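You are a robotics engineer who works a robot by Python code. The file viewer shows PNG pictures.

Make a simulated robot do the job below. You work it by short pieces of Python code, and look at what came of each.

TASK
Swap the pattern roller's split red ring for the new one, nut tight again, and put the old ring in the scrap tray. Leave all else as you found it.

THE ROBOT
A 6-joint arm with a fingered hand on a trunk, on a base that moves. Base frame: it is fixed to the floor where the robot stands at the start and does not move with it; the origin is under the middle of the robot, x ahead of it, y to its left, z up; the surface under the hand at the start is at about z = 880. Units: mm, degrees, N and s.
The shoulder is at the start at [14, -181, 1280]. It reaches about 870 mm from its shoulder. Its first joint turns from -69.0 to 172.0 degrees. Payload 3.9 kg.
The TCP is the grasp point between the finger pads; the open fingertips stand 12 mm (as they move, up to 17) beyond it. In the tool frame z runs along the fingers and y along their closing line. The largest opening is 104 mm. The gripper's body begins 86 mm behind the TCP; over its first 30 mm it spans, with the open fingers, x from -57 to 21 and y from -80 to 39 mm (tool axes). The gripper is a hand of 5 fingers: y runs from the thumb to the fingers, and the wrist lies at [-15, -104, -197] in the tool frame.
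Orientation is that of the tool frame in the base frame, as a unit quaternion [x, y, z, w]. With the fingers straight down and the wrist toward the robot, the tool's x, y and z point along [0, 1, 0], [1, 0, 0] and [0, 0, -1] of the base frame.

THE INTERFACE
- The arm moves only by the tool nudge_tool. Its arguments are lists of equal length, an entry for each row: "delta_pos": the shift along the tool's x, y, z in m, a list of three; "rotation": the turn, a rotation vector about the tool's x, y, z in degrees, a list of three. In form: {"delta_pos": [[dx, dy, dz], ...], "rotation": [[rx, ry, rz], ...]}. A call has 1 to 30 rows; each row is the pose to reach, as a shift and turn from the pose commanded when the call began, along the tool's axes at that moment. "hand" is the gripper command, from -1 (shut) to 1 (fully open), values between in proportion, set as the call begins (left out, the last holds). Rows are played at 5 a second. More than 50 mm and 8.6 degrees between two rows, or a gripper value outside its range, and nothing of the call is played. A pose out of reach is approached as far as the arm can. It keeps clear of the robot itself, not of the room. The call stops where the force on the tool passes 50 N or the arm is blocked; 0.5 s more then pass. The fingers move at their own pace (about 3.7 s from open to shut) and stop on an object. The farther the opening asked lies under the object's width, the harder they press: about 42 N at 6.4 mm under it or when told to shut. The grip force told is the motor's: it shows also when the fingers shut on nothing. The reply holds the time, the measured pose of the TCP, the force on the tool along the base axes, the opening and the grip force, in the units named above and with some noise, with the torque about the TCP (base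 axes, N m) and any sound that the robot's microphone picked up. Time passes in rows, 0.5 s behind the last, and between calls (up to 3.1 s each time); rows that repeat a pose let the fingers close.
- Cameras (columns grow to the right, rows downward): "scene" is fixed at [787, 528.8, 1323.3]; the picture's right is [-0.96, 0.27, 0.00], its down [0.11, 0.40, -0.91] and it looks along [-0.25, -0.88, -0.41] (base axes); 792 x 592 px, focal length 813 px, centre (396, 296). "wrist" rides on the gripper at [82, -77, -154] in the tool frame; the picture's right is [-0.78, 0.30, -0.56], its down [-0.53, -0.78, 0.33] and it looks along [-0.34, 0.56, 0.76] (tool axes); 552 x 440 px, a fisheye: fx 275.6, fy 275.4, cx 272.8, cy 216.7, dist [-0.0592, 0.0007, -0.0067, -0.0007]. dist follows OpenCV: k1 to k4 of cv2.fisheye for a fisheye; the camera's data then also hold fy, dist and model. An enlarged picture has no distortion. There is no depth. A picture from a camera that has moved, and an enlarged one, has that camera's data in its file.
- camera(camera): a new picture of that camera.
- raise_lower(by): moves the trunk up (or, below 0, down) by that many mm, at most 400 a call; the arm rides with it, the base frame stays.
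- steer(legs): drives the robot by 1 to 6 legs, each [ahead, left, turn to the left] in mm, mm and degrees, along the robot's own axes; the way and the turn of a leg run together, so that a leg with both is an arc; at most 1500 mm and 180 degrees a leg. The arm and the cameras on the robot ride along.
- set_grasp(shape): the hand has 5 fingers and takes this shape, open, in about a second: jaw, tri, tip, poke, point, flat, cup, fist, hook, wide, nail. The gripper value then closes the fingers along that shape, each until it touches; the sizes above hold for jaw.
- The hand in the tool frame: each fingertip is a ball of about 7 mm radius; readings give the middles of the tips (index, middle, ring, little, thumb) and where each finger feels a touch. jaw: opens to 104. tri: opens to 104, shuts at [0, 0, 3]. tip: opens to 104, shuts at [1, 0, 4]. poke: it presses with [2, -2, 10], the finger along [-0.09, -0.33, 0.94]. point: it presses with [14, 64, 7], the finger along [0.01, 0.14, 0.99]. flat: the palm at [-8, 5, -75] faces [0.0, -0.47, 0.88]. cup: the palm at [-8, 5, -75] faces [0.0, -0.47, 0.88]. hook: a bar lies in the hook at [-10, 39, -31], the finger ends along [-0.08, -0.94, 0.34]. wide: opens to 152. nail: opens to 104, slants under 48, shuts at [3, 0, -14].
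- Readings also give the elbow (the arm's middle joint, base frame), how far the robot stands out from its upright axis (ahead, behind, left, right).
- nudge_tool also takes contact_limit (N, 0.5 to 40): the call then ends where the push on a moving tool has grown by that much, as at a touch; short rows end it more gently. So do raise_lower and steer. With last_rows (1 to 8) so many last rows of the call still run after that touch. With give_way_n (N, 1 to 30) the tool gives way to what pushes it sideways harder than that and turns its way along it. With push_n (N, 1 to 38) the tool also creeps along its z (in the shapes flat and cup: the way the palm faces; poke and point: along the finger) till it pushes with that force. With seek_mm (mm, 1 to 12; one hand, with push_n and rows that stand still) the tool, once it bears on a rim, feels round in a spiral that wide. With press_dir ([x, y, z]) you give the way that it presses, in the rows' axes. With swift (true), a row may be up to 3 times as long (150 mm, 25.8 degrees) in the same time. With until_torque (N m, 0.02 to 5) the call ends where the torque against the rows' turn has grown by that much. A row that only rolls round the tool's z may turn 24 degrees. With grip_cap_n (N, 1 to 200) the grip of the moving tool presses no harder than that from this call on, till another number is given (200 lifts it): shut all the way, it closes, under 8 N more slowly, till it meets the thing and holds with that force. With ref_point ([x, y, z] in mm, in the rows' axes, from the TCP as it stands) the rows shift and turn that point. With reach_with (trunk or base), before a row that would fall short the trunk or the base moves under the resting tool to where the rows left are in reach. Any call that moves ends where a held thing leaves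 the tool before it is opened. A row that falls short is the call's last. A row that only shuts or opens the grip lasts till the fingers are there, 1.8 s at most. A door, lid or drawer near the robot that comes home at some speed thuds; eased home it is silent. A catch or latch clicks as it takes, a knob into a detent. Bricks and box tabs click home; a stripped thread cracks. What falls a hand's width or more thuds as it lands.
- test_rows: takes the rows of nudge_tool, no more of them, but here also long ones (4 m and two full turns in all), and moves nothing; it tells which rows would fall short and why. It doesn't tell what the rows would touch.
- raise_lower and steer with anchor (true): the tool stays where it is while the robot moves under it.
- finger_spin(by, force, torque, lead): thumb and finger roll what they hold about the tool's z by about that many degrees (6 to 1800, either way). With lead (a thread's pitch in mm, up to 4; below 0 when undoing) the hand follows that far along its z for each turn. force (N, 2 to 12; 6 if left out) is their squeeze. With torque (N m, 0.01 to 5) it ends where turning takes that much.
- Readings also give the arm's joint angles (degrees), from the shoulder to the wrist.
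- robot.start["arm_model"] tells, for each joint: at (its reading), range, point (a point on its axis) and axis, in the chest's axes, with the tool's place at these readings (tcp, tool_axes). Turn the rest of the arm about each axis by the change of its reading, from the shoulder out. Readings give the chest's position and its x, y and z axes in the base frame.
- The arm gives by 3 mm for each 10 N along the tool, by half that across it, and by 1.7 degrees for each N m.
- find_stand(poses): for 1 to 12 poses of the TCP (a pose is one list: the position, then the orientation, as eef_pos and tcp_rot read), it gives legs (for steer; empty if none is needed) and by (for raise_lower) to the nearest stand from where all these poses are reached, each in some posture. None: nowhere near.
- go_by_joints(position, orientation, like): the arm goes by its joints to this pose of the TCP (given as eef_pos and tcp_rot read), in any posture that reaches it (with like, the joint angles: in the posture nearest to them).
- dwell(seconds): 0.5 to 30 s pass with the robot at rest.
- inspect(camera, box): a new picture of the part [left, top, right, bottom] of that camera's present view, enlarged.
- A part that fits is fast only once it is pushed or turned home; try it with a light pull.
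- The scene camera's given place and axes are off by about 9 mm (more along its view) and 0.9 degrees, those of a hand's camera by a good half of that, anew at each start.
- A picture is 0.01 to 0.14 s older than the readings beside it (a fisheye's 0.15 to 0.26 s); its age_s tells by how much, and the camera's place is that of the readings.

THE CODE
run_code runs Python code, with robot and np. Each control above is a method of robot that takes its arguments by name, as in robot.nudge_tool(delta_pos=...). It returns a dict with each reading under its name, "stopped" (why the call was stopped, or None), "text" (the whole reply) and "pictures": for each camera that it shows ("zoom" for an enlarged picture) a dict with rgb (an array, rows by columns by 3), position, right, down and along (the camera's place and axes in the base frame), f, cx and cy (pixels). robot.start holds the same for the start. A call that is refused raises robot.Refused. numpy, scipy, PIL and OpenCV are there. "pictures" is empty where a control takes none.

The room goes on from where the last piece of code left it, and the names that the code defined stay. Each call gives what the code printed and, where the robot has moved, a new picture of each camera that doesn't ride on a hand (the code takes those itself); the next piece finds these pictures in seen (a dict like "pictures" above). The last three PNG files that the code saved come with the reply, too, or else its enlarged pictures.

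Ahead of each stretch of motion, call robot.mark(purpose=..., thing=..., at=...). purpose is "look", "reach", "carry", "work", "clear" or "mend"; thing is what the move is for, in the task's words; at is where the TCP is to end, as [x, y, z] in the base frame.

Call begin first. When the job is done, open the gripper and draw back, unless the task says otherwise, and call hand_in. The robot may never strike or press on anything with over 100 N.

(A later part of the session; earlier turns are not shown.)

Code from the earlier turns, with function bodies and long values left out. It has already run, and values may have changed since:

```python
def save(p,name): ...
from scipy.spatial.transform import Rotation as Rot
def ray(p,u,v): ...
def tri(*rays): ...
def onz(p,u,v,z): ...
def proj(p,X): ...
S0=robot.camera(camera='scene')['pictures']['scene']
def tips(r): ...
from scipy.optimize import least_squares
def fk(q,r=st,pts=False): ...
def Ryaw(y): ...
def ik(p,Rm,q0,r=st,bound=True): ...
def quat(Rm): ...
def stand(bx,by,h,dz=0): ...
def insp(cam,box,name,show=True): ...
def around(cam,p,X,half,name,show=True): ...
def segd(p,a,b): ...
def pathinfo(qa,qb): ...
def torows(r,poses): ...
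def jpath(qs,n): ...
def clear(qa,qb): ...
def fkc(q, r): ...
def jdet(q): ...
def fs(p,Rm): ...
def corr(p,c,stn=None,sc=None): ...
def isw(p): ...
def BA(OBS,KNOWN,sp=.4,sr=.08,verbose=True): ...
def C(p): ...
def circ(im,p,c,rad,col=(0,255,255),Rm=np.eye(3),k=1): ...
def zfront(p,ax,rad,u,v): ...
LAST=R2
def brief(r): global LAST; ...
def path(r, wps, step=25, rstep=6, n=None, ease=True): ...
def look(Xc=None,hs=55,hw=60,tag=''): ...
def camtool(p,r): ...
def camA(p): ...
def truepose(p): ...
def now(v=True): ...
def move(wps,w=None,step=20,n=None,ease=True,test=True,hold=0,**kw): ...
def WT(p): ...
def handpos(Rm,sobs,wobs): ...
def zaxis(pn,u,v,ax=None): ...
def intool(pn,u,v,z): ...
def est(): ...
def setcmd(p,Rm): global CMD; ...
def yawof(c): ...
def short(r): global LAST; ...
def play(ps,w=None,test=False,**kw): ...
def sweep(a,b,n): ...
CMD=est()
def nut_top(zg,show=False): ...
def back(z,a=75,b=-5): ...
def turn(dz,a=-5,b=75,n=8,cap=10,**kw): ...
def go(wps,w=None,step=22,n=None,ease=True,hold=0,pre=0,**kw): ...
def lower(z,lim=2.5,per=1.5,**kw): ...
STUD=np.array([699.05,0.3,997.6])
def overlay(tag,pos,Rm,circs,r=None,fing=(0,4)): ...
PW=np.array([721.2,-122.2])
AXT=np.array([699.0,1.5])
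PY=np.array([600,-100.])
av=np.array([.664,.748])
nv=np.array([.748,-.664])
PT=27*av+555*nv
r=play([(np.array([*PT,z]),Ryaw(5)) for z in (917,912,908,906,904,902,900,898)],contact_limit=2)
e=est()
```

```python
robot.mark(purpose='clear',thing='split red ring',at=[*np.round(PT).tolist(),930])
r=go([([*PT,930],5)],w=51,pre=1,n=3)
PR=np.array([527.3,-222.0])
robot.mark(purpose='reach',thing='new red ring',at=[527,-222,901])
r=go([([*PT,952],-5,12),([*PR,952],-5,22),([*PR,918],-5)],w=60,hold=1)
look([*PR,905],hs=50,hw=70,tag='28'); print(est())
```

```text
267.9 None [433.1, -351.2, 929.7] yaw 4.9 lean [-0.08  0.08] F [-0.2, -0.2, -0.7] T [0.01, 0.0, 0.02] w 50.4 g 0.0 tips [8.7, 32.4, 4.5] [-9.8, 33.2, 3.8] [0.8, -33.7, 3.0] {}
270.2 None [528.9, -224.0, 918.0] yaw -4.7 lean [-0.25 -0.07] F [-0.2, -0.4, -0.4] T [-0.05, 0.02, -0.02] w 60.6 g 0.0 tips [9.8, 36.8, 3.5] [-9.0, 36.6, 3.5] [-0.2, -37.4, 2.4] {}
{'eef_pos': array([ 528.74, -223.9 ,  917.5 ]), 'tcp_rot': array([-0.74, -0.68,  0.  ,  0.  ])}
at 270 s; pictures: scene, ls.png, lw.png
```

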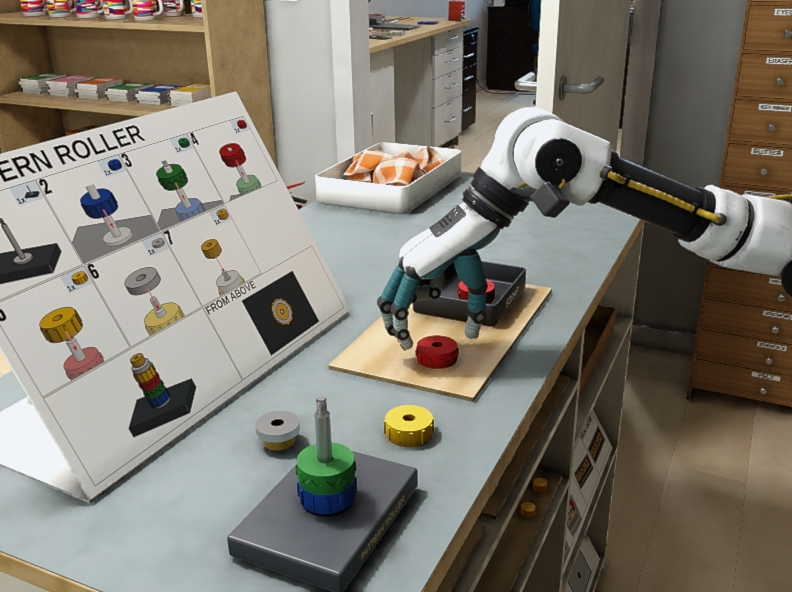

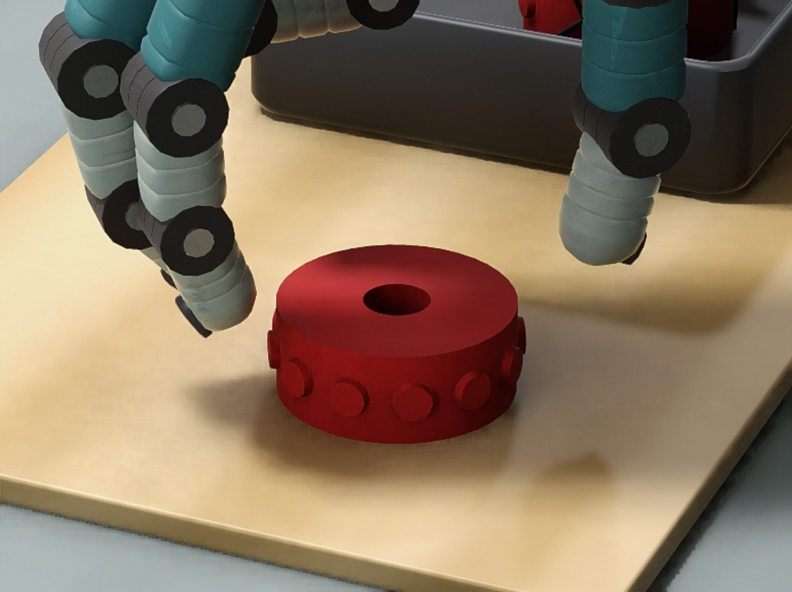

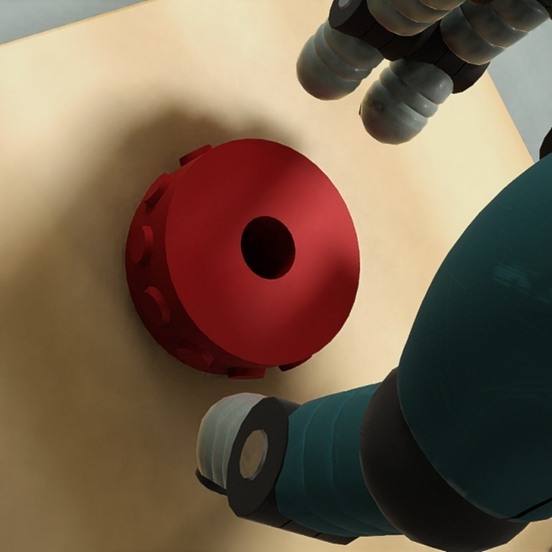

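```python
NEW=onz(C('s28'),397,299.5,904); print(NEW)
Rm=Rot.from_quat(LAST['tcp_rot']).as_matrix()
h,e=handpos(Rm,[('s28',219,294,LAST['fingertips'][0]),('s28',602,222,LAST['fingertips'][4])],[('w28',268,247.5,NEW)]); print(h,e,NEW-h)
for z in (13,14,15): print(intool('w28',268,247.5,z))
print('held refs',intool('w21',337,232,-3.1),intool('w25',339.5,228.5,-3.1))
```

```text
[ 527.66 -221.48  904.  ]
[ 526.31 -223.98  917.47] [0.6060434757048377, 1.756481810380493, 2.2411598057309194] [  1.35   2.5  -13.47]
[ 4.53 -1.12 13.  ]
[ 4.07 -0.63 14.  ]
[ 3.62 -0.15 15.  ]
held refs [ 0.53 -0.42 -3.1 ] [-0.02 -0.22 -3.1 ]
at 270 s; pictures: none, as the robot has not moved
```

```python
short(robot.dwell(seconds=0.5)); look([*PR,905],hs=50,hw=70,tag='29'); print(est())
overlay('29',np.array([527.5,-224,917.5]),Rot.from_quat(LAST['tcp_rot']).as_matrix(),[(NEW,22.3),(NEW,6.2)],fing=(0,1,4))
```

```text
270.7 None [528.8, -224.0, 917.9] yaw -4.7 lean [-0.25 -0.23] F [-0.6, -0.1, 0.3] T [0.01, 0.02, 0.03] w 60.6 g 0.0 tips [9.8, 36.8, 3.5] [-9.0, 36.6, 3.5] [-0.2, -37.4, 2.4] {'mean force': [0.39, -0.1, 0.19]}
{'eef_pos': array([ 528.62, -223.87,  917.41]), 'tcp_rot': array([-0.74, -0.68,  0.  , -0.  ])}
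at 271 s; pictures: scene, lw.png, a.png, b.png
```

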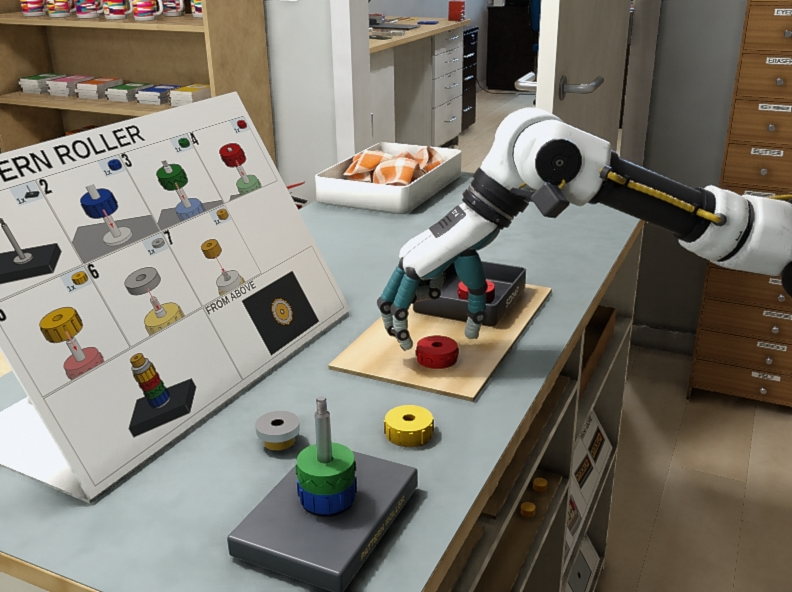

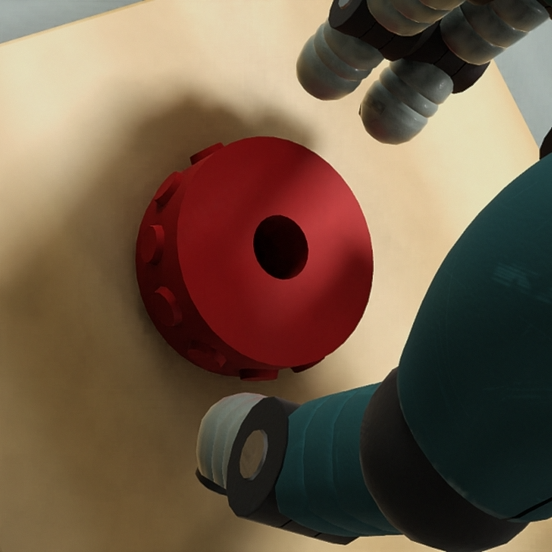

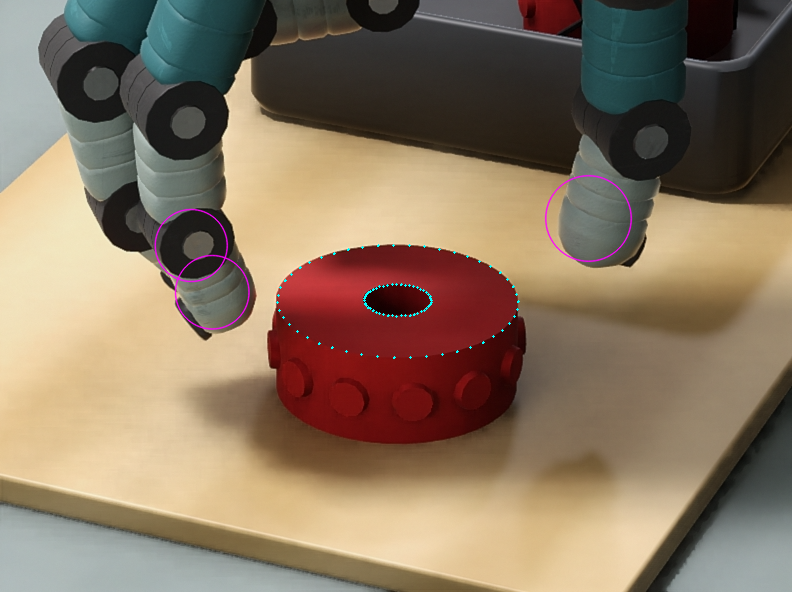

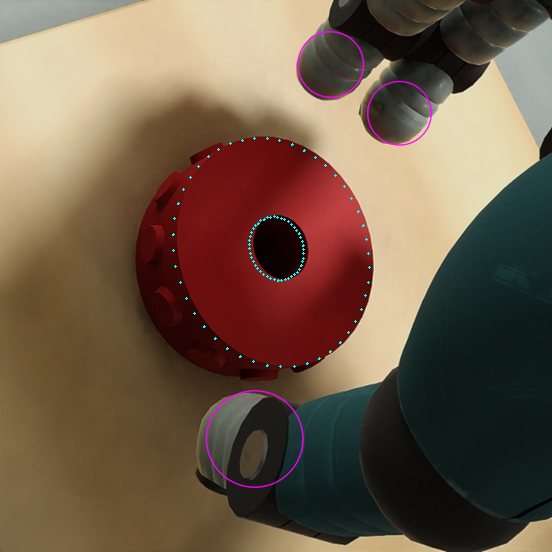

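```python
PR=PR+[0.8,1.8]
robot.mark(purpose='reach',thing='new red ring',at=[528,-221,901])
go([([*PR,901.7],-5)],n=3)
p0=CMD['eef_pos'].copy()
r=play([(p0,Ryaw(-5))]*2,w=0,grip_cap_n=10)
look([*PR,905],hs=50,hw=70,tag='30')
assert all(r['touch'][i] is not None for i in (0,1,4))
robot.mark(purpose='carry',thing='new red ring',at=[699,0,957])
r=go([([*PR,965],-5,40),([640,-75,1026],-5,40),([*AXT,1026],-5,6),([*AXT,1017],-5)],hold=3)
look([699,0,1005],hs=55,hw=70,tag='31'); print(est())
```

```text
271.7 None [527.6, -222.0, 901.2] yaw -4.7 lean [-0.25 -0.23] F [-0.1, -0.3, 0.3] T [0.01, 0.03, -0.02] w 60.6 g 0.2 tips [9.8, 36.8, 3.5] [-9.0, 36.6, 3.5] [-0.2, -37.4, 2.4] {}
273.7 None [527.8, -221.8, 901.4] yaw -4.7 lean [-0.25 -0.23] F [1.0, 0.1, 0.9] T [0.03, -0.03, 0.02] w 39.0 g 10.1 tips [8.5, 27.0, 4.0] [-7.8, 25.8, 4.2] [0.1, -28.7, 2.9] {'mean force': [0.11, -0.04, 0.16], 'touch': [[8.3, 21.1, 3.5], [-6.3, 22.2, 3.8], None, None, [0.7, -23.9, 2.9]]}
277.6 None [697.7, 0.9, 1016.9] yaw -4.7 lean [-0.25 -0.07] F [0.7, 0.1, 0.1] T [0.04, 0.01, -0.01] w 39.9 g 10.6 tips [8.9, 24.6, 3.9] [-8.6, 24.9, 4.5] [0.6, -30.1, 2.6] {'mean force': [0.06, -0.28, -0.71], 'touch': [[8.5, 20.9, 4.5], [-6.6, 21.4, 4.0], None, None, [0.7, -25.5, 3.4]]}
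{'eef_pos': array([ 699.03,    0.72, 1017.61]), 'tcp_rot': array([-0.74, -0.68,  0.  , -0.  ])}
at 278 s; pictures: scene, ls.png, lw.png
```

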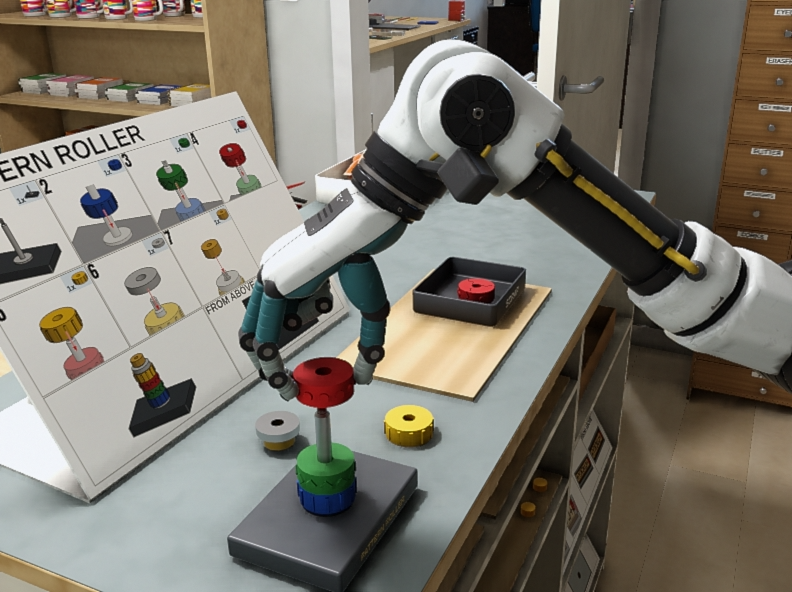

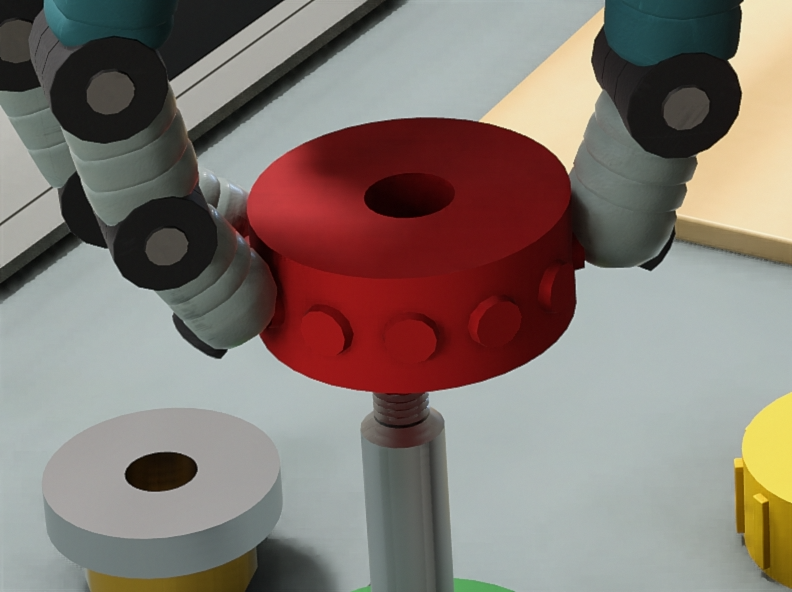

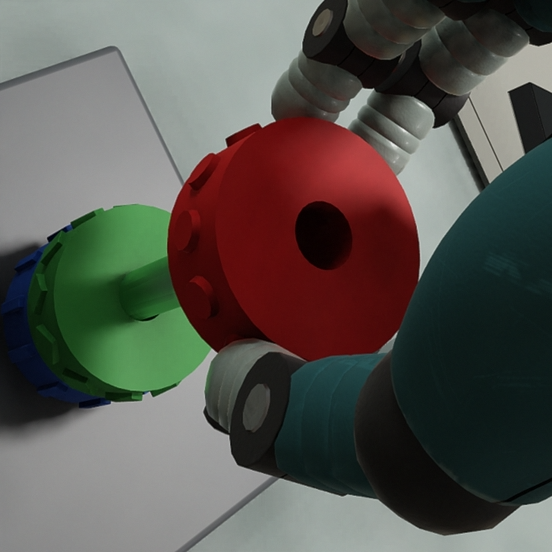

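```python
from scipy.ndimage import map_coordinates, gaussian_filter
def edgepts(p,c,rad,angs,Rm=np.eye(3),srch=10,thr=4):
    im=gaussian_filter(p['rgb'].astype(float),(1,1,0)); out=[]
    for a in np.radians(angs):
        e=Rm@[np.cos(a),np.sin(a),0]; t=Rm@[-np.sin(a),np.cos(a),0]
        u=proj(p,c+rad*e); tt=proj(p,c+rad*e+.1*t)-u; n=np.array([tt[1],-tt[0]]); n/=np.linalg.norm(n)
        s=np.arange(-srch,srch+.01,.25); xy=u+s[:,None]*n
        v=np.stack([map_coordinates(im[...,k],[xy[:,1],xy[:,0]],order=3,mode='nearest') for k in range(3)],1)
        g=np.linalg.norm(np.gradient(v,.25,axis=0),axis=1); i=g.argmax()
        if g[i]>thr and 0<i<len(s)-1: out.append(xy[i])
    return np.array(out)
def fitcirc(p,c,rad,angs=range(0,360,8),Rm=np.eye(3),srch=10,freer=True):
    c=np.array(c,float)
    for it in range(2):
        pts=edgepts(p,c,rad,angs,Rm,srch if it==0 else 4); Q=[]
        for u in pts:
            o,d=ray(p,*u); nz=Rm[:,2]; Q.append((Rm.T@(o+d*((c-o)@nz)/(d@nz)-c))[:2])
        Q=np.array(Q)
        s=least_squares(lambda x:np.r_[np.linalg.norm(Q-x[:2],axis=1)-(x[2] if freer else rad),.01*(x[2]-rad)],[0,0,rad],loss='cauchy',f_scale=.15)
        c=c+Rm@[s.x[0],s.x[1],0]; rad=s.x[2] if freer else rad
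    return c,round(rad,2),int((np.abs(s.fun)<.2).sum()),len(angs)
Rm=Rot.from_quat(est()['tcp_rot']).as_matrix(); h=np.array([698.5,.5,1017.])
rt=fitcirc(WT('w31'),intool('w31',324,235,-3),6.2,srch=5); print('ring in tool',rt)
g=fitcirc(WT('w31'),Rm.T@(np.array([699,.3,942])-h),22.3,angs=range(0,190,5),Rm=Rm.T); print('green in tool',g, 'hand',np.array([699,.3,942])-Rm@g[0])
sr=fitcirc(C('s31'),onz(C('s31'),409.5,195,1020),22.3); print('ring by scene at z=1020',sr)
gs=fitcirc(C('s25'),[699,.3,942],22.3,angs=range(200,340,4)); print('green scene',gs)
print('ring by wrist at z=1020',np.array([699,.3,942])-Rm@g[0]+Rm@rt[0])
for tg,z in (('20',978),('23',960),('24',960)): print(tg,fitcirc(C('s'+tg),[699,.3,z],22.3))
print('stud',fitcirc(C('s23'),STUD,3,srch=4))
```

```text
ring in tool (array([ 0.18, -1.57, -3.  ]), np.float64(6.3), 46, 45)
green in tool (array([ 0.7 ,  0.32, 75.  ]), np.float64(22.44), 30, 38) hand [ 698.71   -0.25 1017.  ]
ring by scene at z=1020 (array([ 696.3 ,   -1.22, 1020.  ]), np.float64(22.52), 42, 45)
green scene (array([698.79,   0.22, 942.  ]), np.float64(22.63), 26, 35)
ring by wrist at z=1020 [ 697.17    0.07 1020.  ]
20 (array([698.84,  -0.19, 978.  ]), np.float64(22.44), 43, 45)
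23 (array([698.87,  -0.09, 960.  ]), np.float64(22.42), 37, 45)
24 (array([698.84,  -0.25, 960.  ]), np.float64(22.59), 38, 45)
stud (array([699.43,  -0.12, 997.6 ]), np.float64(2.96), 34, 45)
at 278 s; pictures: none, as the robot has not moved
```

```python
A2=AXT+[2.6,0.3]
robot.mark(purpose='carry',thing='new red ring',at=[700,0,957])
zs=[1015.5,1012,1008,1004,1001,998,995]+list(np.arange(990,961,-4.8))+[959.5,958,956.5,955,953.5,952]
r=play([(np.array([*A2,z]),Ryaw(-5)) for z in zs],contact_limit=4)
e=est(); print(e)
if r['stopped']: setcmd([*A2,e['eef_pos'][2]-.3],Ryaw(-5))
look([699,0,965],hs=65,hw=70,tag='32')
```

```text
279.8 stopped in row 9: the force on the tool changed by as much as was asked; the commanded pose now lies on the row's line, as far along as the tool got [702.3, -0.1, 998.6] yaw -4.7 lean [-0.25 -0.07] F [0.0, 0.5, 0.7] T [-0.01, 0.01, 0.04] w 38.6 g 10.1 tips [8.9, 24.6, 3.9] [-9.2, 25.9, 4.1] [-0.2, -29.8, 2.8] {'touch': [[7.9, 21.1, 4.3], [-7.2, 21.1, 4.4], None, None, [0.6, -24.3, 2.9]], 'stopped in row 9': "the force on the tool changed by as much as was asked; the commanded pose now lies on the row's line, as far along as the tool got"}
{'eef_pos': array([702.53,  -0.05, 997.71]), 'tcp_rot': array([-0.74, -0.68,  0.  ,  0.  ])}
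at 280 s; pictures: scene, ls.png, lw.png
```

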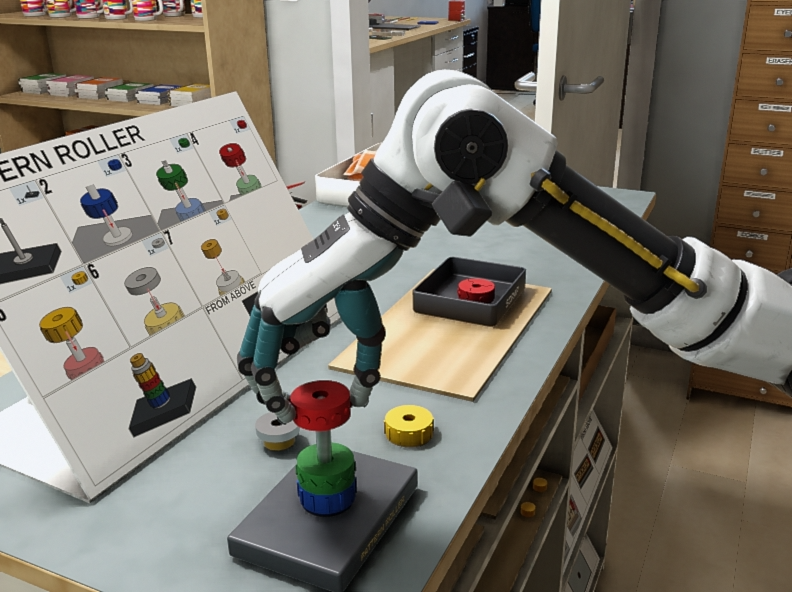

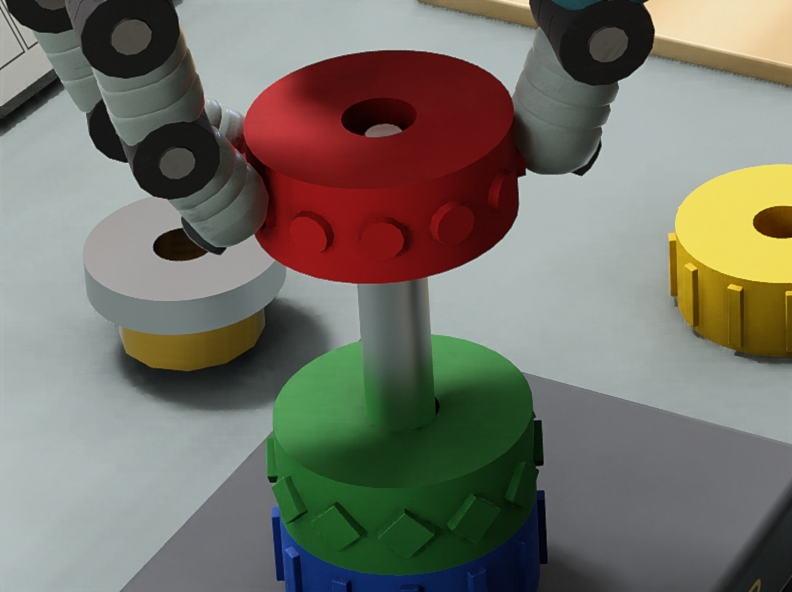

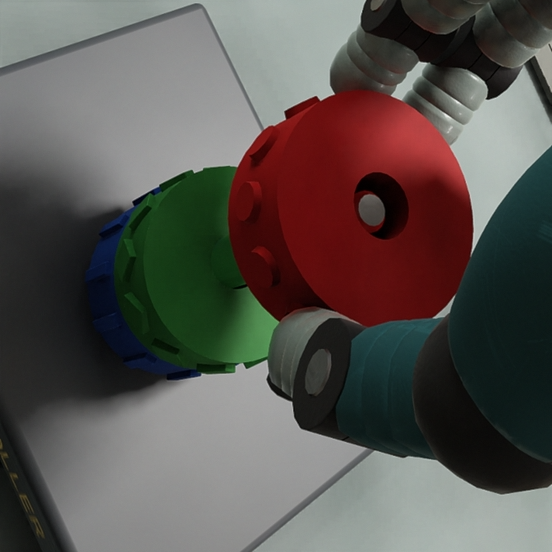

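```python
STUDS=np.array([699.43,-0.12,997.6])
hs_=fitcirc(C('s32'),onz(C('s32'),379,117.5,1001),22.4); print(hs_)
hw_=fitcirc(WT('w32'),intool('w32',382,206,-3),6.3,srch=4); print(hw_)
for dz in (2.5,3,3.5,4):
    a=onz(C('s32'),*proj(C('s32'),hs_[0]),997.6+dz)-STUDS
    b=Ryaw(-5)@(hw_[0]-intool('w32',371.5,210,-3+dz)); print(dz,a,b)
```

```text
(array([ 699.96,    0.17, 1001.  ]), np.float64(22.23), 20, 45)
(array([ 0.1 , -1.77, -3.  ]), np.float64(6.23), 41, 45)
2.5 [ 0.25 -1.12  2.5 ] [ 0.6  -0.34  2.5 ]
3 [ 0.4  -0.31  3.  ] [ 0.37 -0.05  3.  ]
3.5 [0.54 0.5  3.5 ] [0.13 0.24 3.5 ]
4 [0.69 1.31 4.  ] [-0.11  0.52  4.  ]
at 280 s; pictures: none, as the robot has not moved
```

```python
A2=A2+[-0.6,0]
zs=[996.3,994.5,992]+list(np.arange(988,961,-4.3))+[960,958.5,957,955.5,954,952.5]
r=play([(np.array([*A2,z]),Ryaw(-5)) for z in zs],contact_limit=6)
e=est(); print(e)
if r['stopped']: setcmd([*A2,e['eef_pos'][2]-.3],Ryaw(-5))
look([699,0,965],hs=65,hw=70,tag='33')
```

```text
283.6 None [701.6, 1.6, 955.8] yaw -4.8 lean [ 0.08 -0.08] F [-0.8, 1.1, 4.3] T [-0.01, 0.01, 0.03] w 38.9 g 10.0 tips [8.9, 24.6, 3.9] [-8.5, 25.0, 4.4] [-0.2, -29.8, 2.8] {'touch': [[7.6, 20.0, 4.4], [-6.5, 19.6, 3.6], None, None, [1.4, -25.0, 3.3]]}
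{'eef_pos': array([701.46,   1.01, 955.68]), 'tcp_rot': array([0.74, 0.68, 0.  , 0.  ])}
at 284 s; pictures: scene, ls.png, lw.png
```

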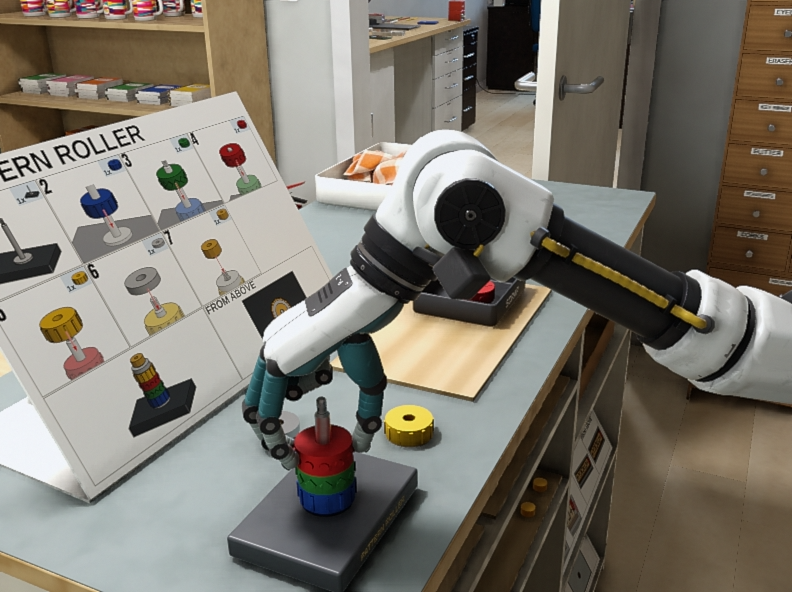

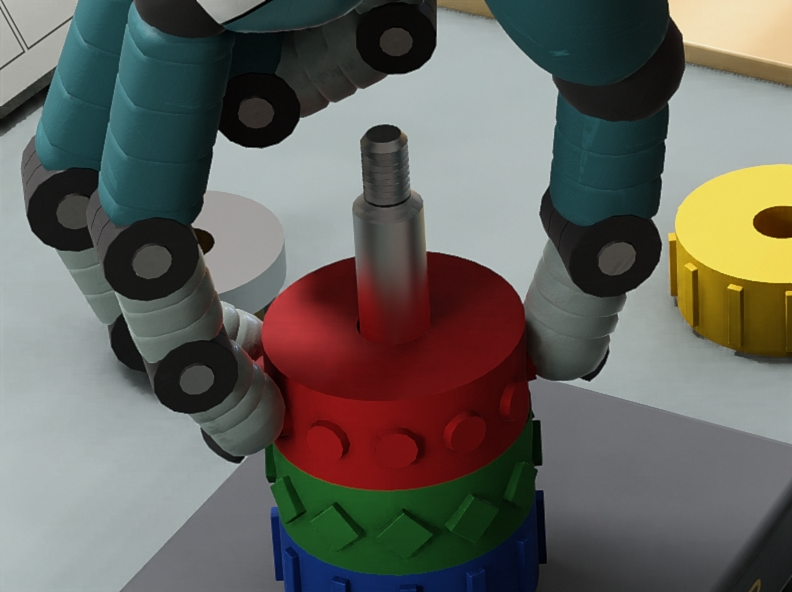

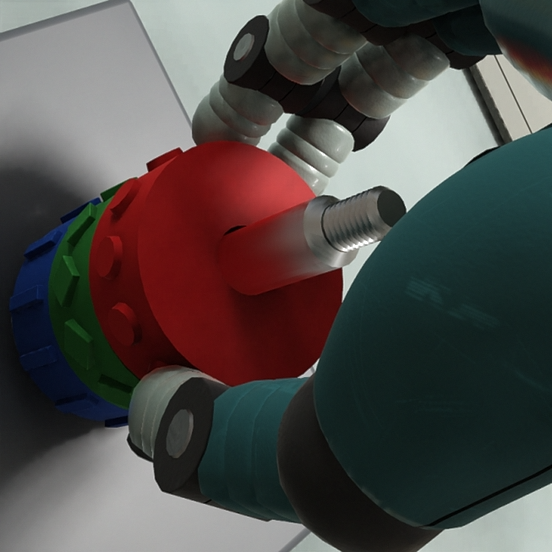

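```python
robot.mark(purpose='clear',thing='new red ring',at=[701,0,957])
play([(CMD['eef_pos'].copy(),Ryaw(-5))],w=60)
robot.mark(purpose='reach',thing='yellow ring',at=[600,-100,895])
r=go([([*A2,1023],-5,14),([*PY,1023],-5,50),([*PY,895],-5)],hold=3)
e=est(); print(e)
look([*PY,892],hs=50,hw=70,tag='34')
for tg in('22','34'):
    print(tg,fitcirc(WT('w'+tg),[0,0,-3],6.3,srch=12),fitcirc(C('s'+tg),[600,-101,898],22.4))
```

```text
285.8 None [701.7, 1.4, 956.3] yaw -4.8 lean [-0.17 -0.16] F [-0.1, 0.1, -0.5] T [0.01, -0.01, 0.03] w 60.0 g 0.1 tips [9.0, 36.8, 4.6] [-9.1, 36.6, 4.8] [0.1, -37.7, 3.1] {'mean force': [-0.21, 0.25, 0.14]}
289.5 None [599.1, -100.5, 898.0] yaw -4.8 lean [-0.17 -0.16] F [1.5, -0.2, -0.2] T [0.0, 0.01, -0.01] w 60.2 g 0.1 tips [9.0, 36.8, 4.6] [-9.1, 36.6, 4.8] [0.1, -37.7, 3.1] {'mean force': [-0.03, -0.14, -0.19]}
{'eef_pos': array([ 599.42, -101.24,  897.88]), 'tcp_rot': array([-0.74, -0.68,  0.  , -0.  ])}
22 (array([ 0.34, -0.35, -3.  ]), np.float64(6.3), 46, 45) (array([ 598.71, -100.73,  898.  ]), np.float64(22.44), 46, 45)
34 (array([ 1.94, -1.36, -3.  ]), np.float64(6.21), 46, 45) (array([ 598.36, -100.55,  898.  ]), np.float64(22.43), 45, 45)
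at 290 s; pictures: scene, ls.png, lw.png
```

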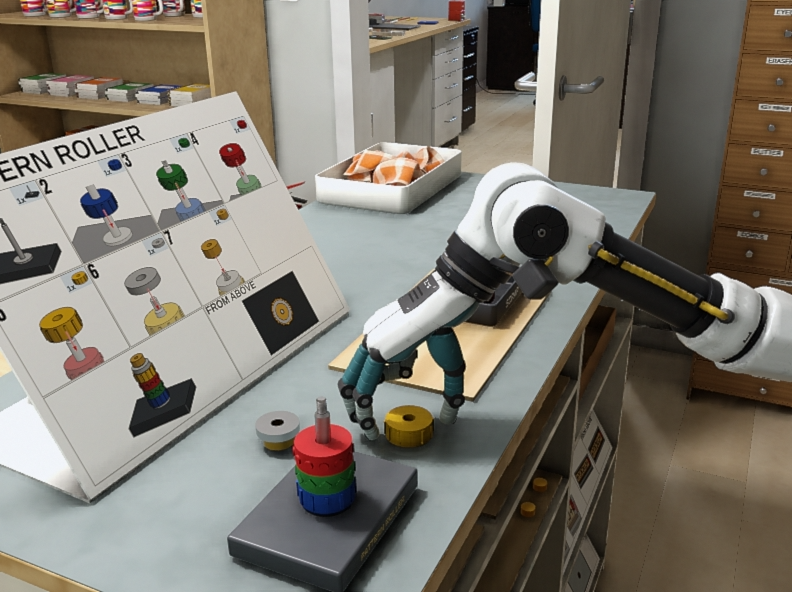

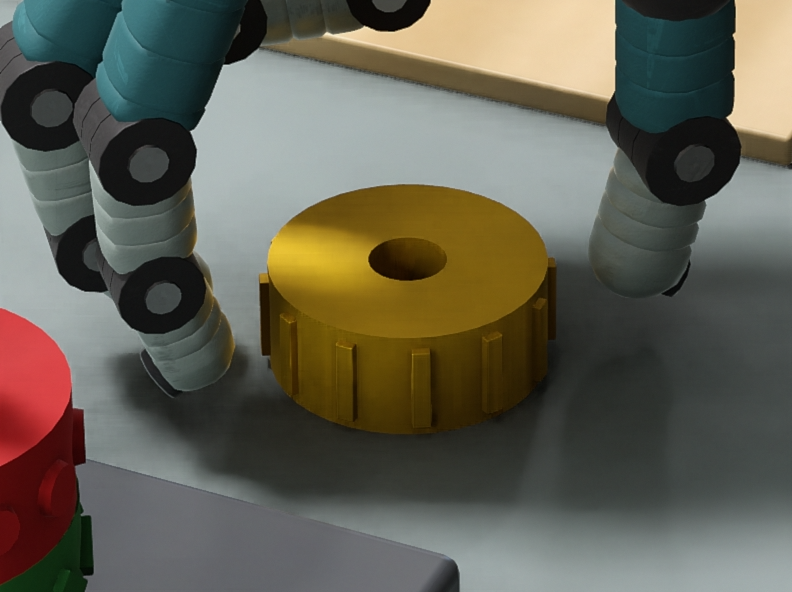

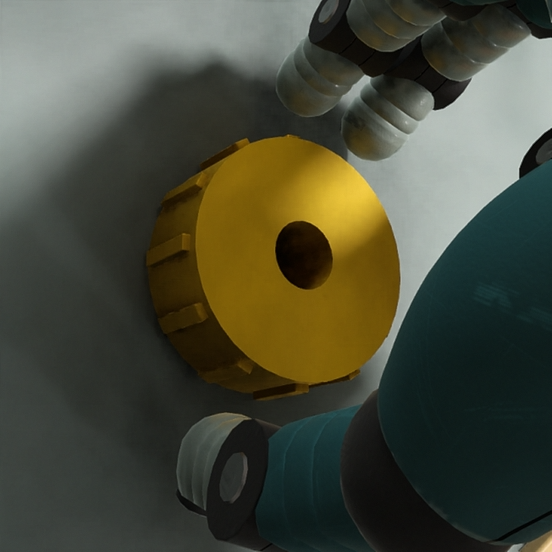

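```python
setcmd([*PY,897.3],Ryaw(-5))
p0=np.array([*PY,894.6])
r=play([(p0,Ryaw(-5))]*6,w=0,grip_cap_n=10)
assert all(r['touch'][i] is not None for i in (0,1,4)) and r['grasp_force']>7
robot.mark(purpose='carry',thing='yellow ring',at=[699,0,975])
r=go([([*PY,1026],-5,55),([*AXT,1026],-5,6),([*AXT,1017],-5)],hold=3)
look([699,0,1000],hs=55,hw=70,tag='35'); e=est(); print(e)
def ring_off(tg,ztool,rad_in,rad_out,zbelow,rbelow,zh):
    Rm=Rot.from_quat(est()['tcp_rot']).as_matrix(); h=np.array([*(CMD['eef_pos'][:2]+[0,-1.2]),zh]); B=np.array([699.3,.0,zbelow])
    rt=fitcirc(WT('w'+tg),[0.3,-1,ztool],rad_in,srch=12); print('held in tool',rt)
    g=fitcirc(WT('w'+tg),Rm.T@(B-h),rbelow,angs=range(30,190,4),Rm=Rm.T,srch=12,freer=False); print('below in tool',g,'held-below',Rm@(rt[0]-g[0]))
    s=fitcirc(C('s'+tg),h+Rm@rt[0],rad_out,srch=18); print('scene',s,'held-stud',s[0]-STUDS)
ring_off('35',-3,6.3,22.4,960,22.4,1017.4)
```

```text
291.2 None [600.4, -101.7, 894.1] yaw -4.8 lean [-0.17 -0.16] F [-0.6, 0.9, 0.0] T [0.03, 0.01, -0.05] w 38.0 g 10.4 tips [9.2, 26.1, 4.4] [-9.3, 25.6, 4.3] [-0.2, -29.8, 3.5] {'mean force': [-0.04, -0.14, 0.3], 'touch': [[9.2, 21.6, 3.0], [-7.4, 21.0, 4.0], None, None, [1.1, -24.9, 3.2]]}
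294.4 None [699.2, -0.0, 1015.1] yaw -4.8 lean [-0.17 -0.16] F [0.6, 0.1, -0.4] T [-0.02, -0.01, 0.0] w 37.9 g 10.7 tips [9.2, 26.1, 4.4] [-9.3, 25.6, 4.3] [-0.2, -29.8, 3.5] {'mean force': [-0.34, 0.03, -0.04], 'touch': [[9.1, 20.7, 3.8], [-7.1, 20.7, 4.0], None, None, [1.2, -23.4, 3.1]]}
{'eef_pos': array([ 698.75,    0.68, 1015.55]), 'tcp_rot': array([ 0.74,  0.68, -0.  ,  0.  ])}
held in tool (array([ 0.49, -0.33, -3.  ]), np.float64(6.39), 45, 45)
below in tool (array([ 0.39,  1.77, 57.4 ]), 22.4, 27, 40) held-below [-2.   0.4 60.4]
scene (array([ 697.88,    2.73, 1020.4 ]), np.float64(22.68), 29, 45) held-stud [-1.55  2.85 22.8 ]
at 294 s; pictures: scene, ls.png, lw.png
```

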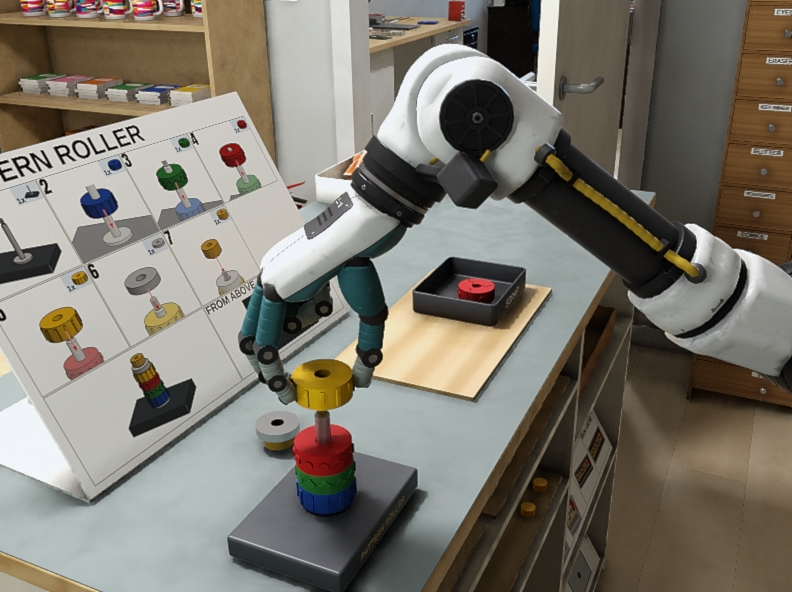

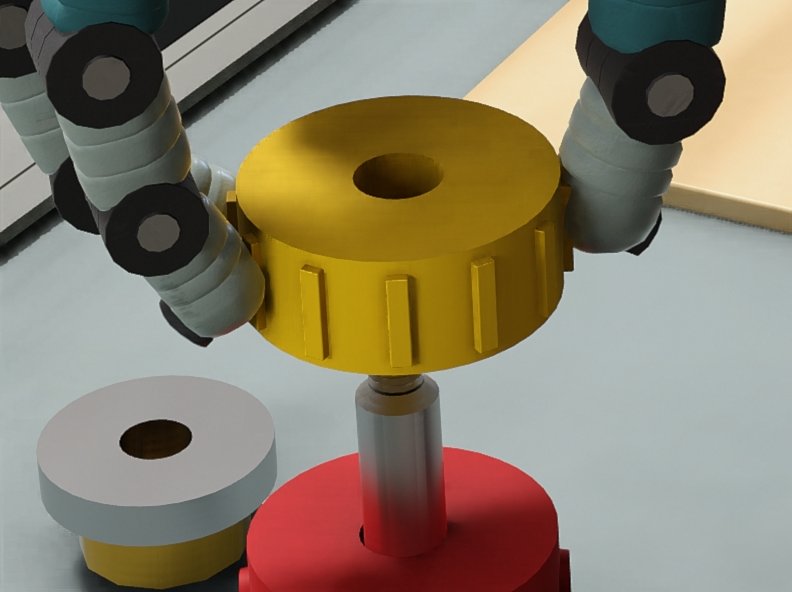

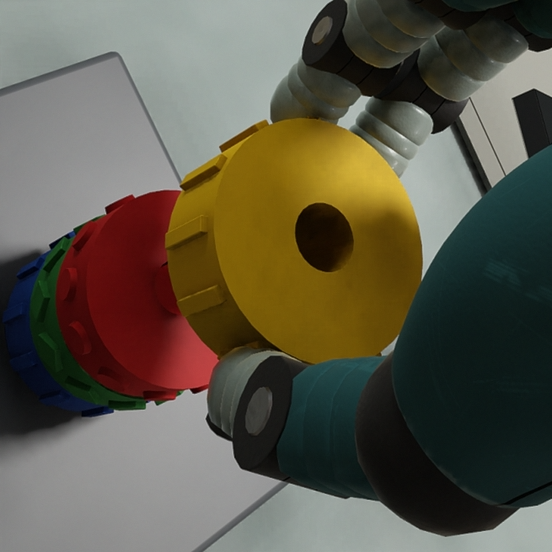

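```python
setcmd([*AXT,1015.7],Ryaw(-5))
A3=AXT+[1.5,0.1]
zs=[1014.5,1011,1007,1003.5,1001,999,997,994.5,991,987,983,979.5,977.5,976,974.5,973.3]
r=play([(np.array([*A3,z]),Ryaw(-5)) for z in zs],contact_limit=6)
e=est(); print(e)
if r['stopped']: setcmd([*A3,e['eef_pos'][2]],Ryaw(-5))
look([699,0,975],hs=60,hw=70,tag='36'); print(fitcirc(C('s36'),[699.3,0,978],22.4))
```

```text
298.0 None [701.6, 1.3, 973.3] yaw -4.8 lean [-0.17 -0.16] F [-0.6, -0.1, -0.2] T [-0.01, 0.02, 0.01] w 39.1 g 9.5 tips [7.5, 26.0, 3.8] [-9.3, 25.6, 4.3] [-0.2, -29.8, 3.5] {'touch': [[7.6, 20.6, 3.7], [-6.7, 21.4, 4.0], None, None, [0.6, -24.0, 3.6]]}
{'eef_pos': array([701.71,   0.89, 972.8 ]), 'tcp_rot': array([ 0.74,  0.68, -0.  ,  0.  ])}
(array([699.33,  -0.58, 978.  ]), np.float64(22.48), 43, 45)
at 298 s; pictures: scene, ls.png, lw.png
```

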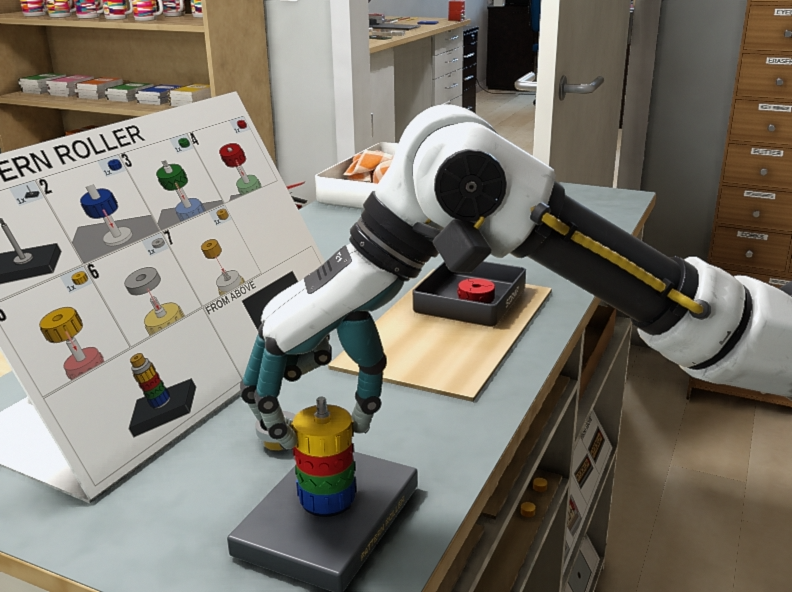

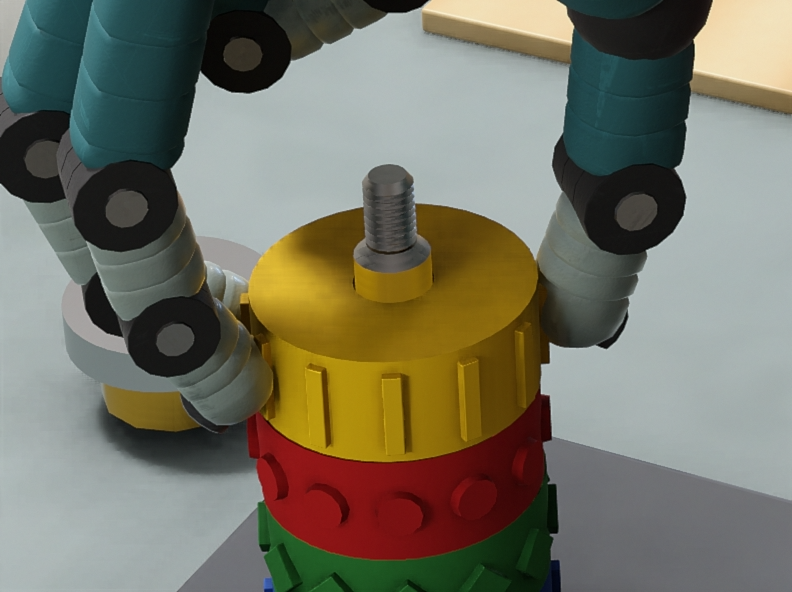

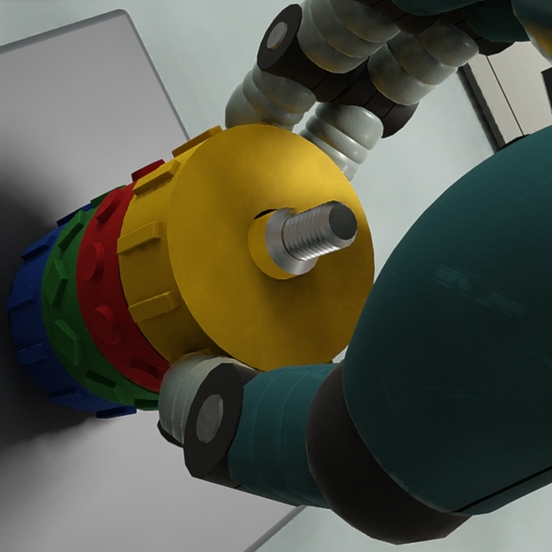

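```python
setcmd([*A3,974.0],Ryaw(-5))
robot.mark(purpose='clear',thing='yellow ring',at=[700,0,975])
play([(CMD['eef_pos'].copy(),Ryaw(-5))],w=58)
robot.mark(purpose='reach',thing='grey washer',at=[721,-122,904])
r=go([([*A3,1023],-5,14),([*PW,1023],-5,45),([*PW,975],-5)],w=104)
short(robot.set_grasp(shape='tip'))
r=go([([*PW,905.5],-5)],w=54,n=8,hold=3)
print(est()); look([*PW,900],hs=45,tag='37')
for tg in('18','37'):
    print(tg,fitcirc(WT('w'+tg),[0.6,-1,1.7],6.3,srch=14),fitcirc(C('s'+tg),[721,-123,902.4],20.3,angs=range(-70,110,5)))
print('yellow',fitcirc(C(around('scene',C(S0),[699,0,975],60,'y',False)),[699.3,0,978],22.4))
```

```text
299.3 None [701.8, 1.2, 973.5] yaw -4.8 lean [-0.17 -0.16] F [-1.0, -0.4, 0.0] T [-0.02, -0.02, 0.02] w 57.9 g 0.1 tips [7.4, 36.1, 3.8] [-9.1, 36.1, 4.0] [0.1, -38.6, 3.6] {'mean force': [-0.22, 0.18, 0.13]}
301.9 None [722.1, -124.4, 974.6] yaw -4.8 lean [-0.17 -0.16] F [0.5, 0.2, 0.2] T [-0.02, 0.0, 0.0] w 98.4 g 0.0 tips [7.9, 58.7, 3.3] [-9.3, 59.1, 3.6] [0.1, -59.3, 1.9] {}
302.8 None [721.7, -124.7, 974.8] yaw -4.8 lean [-0.17 -0.16] F [-0.1, 0.6, 0.0] T [0.01, -0.04, -0.02] w 96.8 g 0.0 tips [1.0, 57.0, 2.6]  [0.1, -59.3, 1.9] {}
305.2 None [720.9, -123.0, 903.5] yaw -4.8 lean [-0.17 -0.16] F [-0.9, 0.0, 0.6] T [-0.01, -0.02, -0.02] w 52.9 g 0.0 tips [-0.1, 33.7, 3.9]  [0.2, -35.5, 2.2] {'mean force': [0.15, -0.3, -0.43]}
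{'eef_pos': array([ 721.84, -124.35,  903.43]), 'tcp_rot': array([ 0.74,  0.68, -0.  ,  0.  ])}
18 (array([ 0.82, -0.8 ,  1.7 ]), np.float64(6.31), 46, 45) (array([ 720.34, -123.42,  902.4 ]), np.float64(20.31), 30, 36)
37 (array([0.87, 0.01, 1.7 ]), np.float64(6.35), 46, 45) (array([ 720.2 , -123.45,  902.4 ]), np.float64(20.35), 37, 36)
yellow (array([699.51,   0.18, 978.  ]), np.float64(22.49), 44, 45)
at 305 s; pictures: scene, ls.png, lw.png
```

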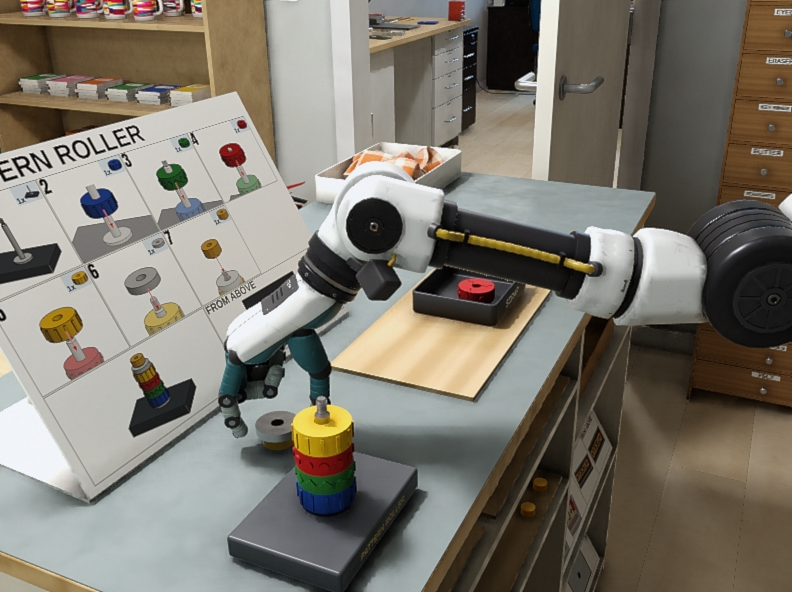

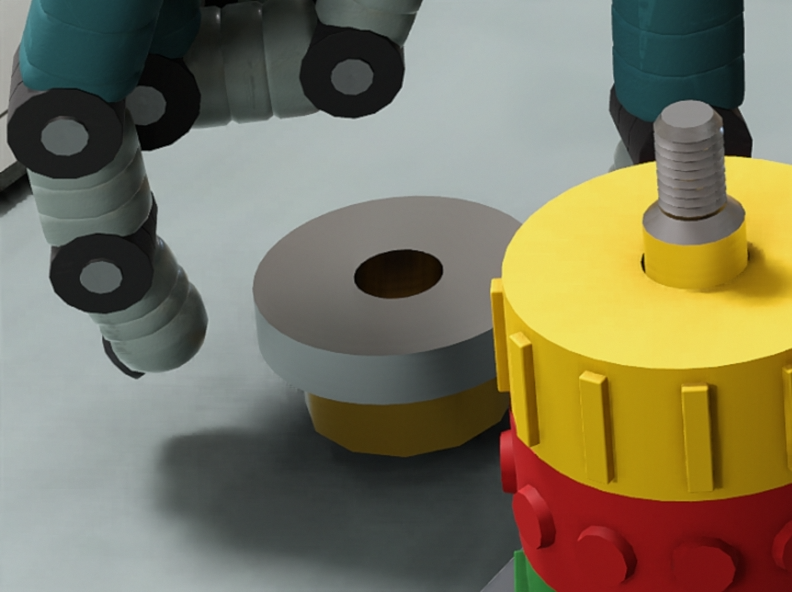

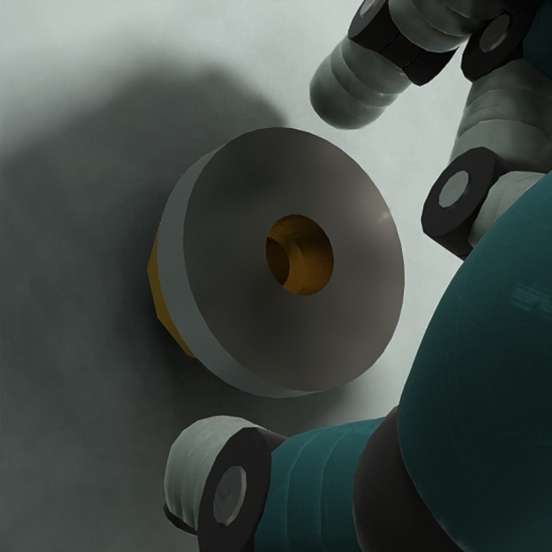

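```python
setcmd([*PW,903.2],Ryaw(-5))
PW2=PW+[0.3,0.8]; p0=np.array([*PW2,903.8])
r=play([(p0,Ryaw(-5))]*6,w=0,grip_cap_n=8)
assert all(r['touch'][i] is not None for i in (0,4)) and r['grasp_force']>6
robot.mark(purpose='carry',thing='grey washer',at=[699,0,988])
A4=np.array([700.2,1.0])
r=go([([*PW2,1020],-5,50),([*A4,1020],-5,6),([*A4,1011],-5)],hold=3)
look([699,0,1000],hs=55,hw=70,tag='38'); e=est(); print(e)
ring_off('38',1.7,6.3,20.3,978,22.4,1011)
```

```text
306.9 None [721.5, -123.5, 903.1] yaw -4.8 lean [-0.17 -0.16] F [1.0, 0.3, -0.5] T [0.02, 0.03, 0.02] w 34.9 g 8.6 tips [-0.9, 24.1, 3.4]  [-0.2, -26.2, 2.3] {'mean force': [0.1, 0.15, 0.06], 'touch': [[-0.5, 19.1, 5.0], None, None, None, [1.0, -20.1, 2.2]]}
309.9 None [701.1, -0.1, 1012.3] yaw -4.8 lean [-0.17 -0.16] F [0.4, 0.1, -0.3] T [0.02, 0.04, 0.0] w 34.5 g 7.8 tips [-0.9, 24.1, 3.4]  [-0.2, -26.2, 2.3] {'mean force': [0.24, 0.17, -0.92], 'touch': [[-1.6, 19.6, 4.3], None, None, None, [0.2, -21.5, 3.1]]}
{'eef_pos': array([ 701.11,   -0.45, 1011.57]), 'tcp_rot': array([ 0.74,  0.68, -0.  ,  0.  ])}
held in tool (array([-0.32, -0.97,  1.7 ]), np.float64(6.35), 46, 45)
below in tool (array([ 1.78, -1.22, 33.  ]), 22.4, 29, 40) held-below [ 0.1  -2.04 31.3 ]
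scene (array([ 699.07,   -2.71, 1009.3 ]), np.float64(20.39), 34, 45) held-stud [-0.36 -2.59 11.7 ]
at 310 s; pictures: scene, ls.png, lw.png
```

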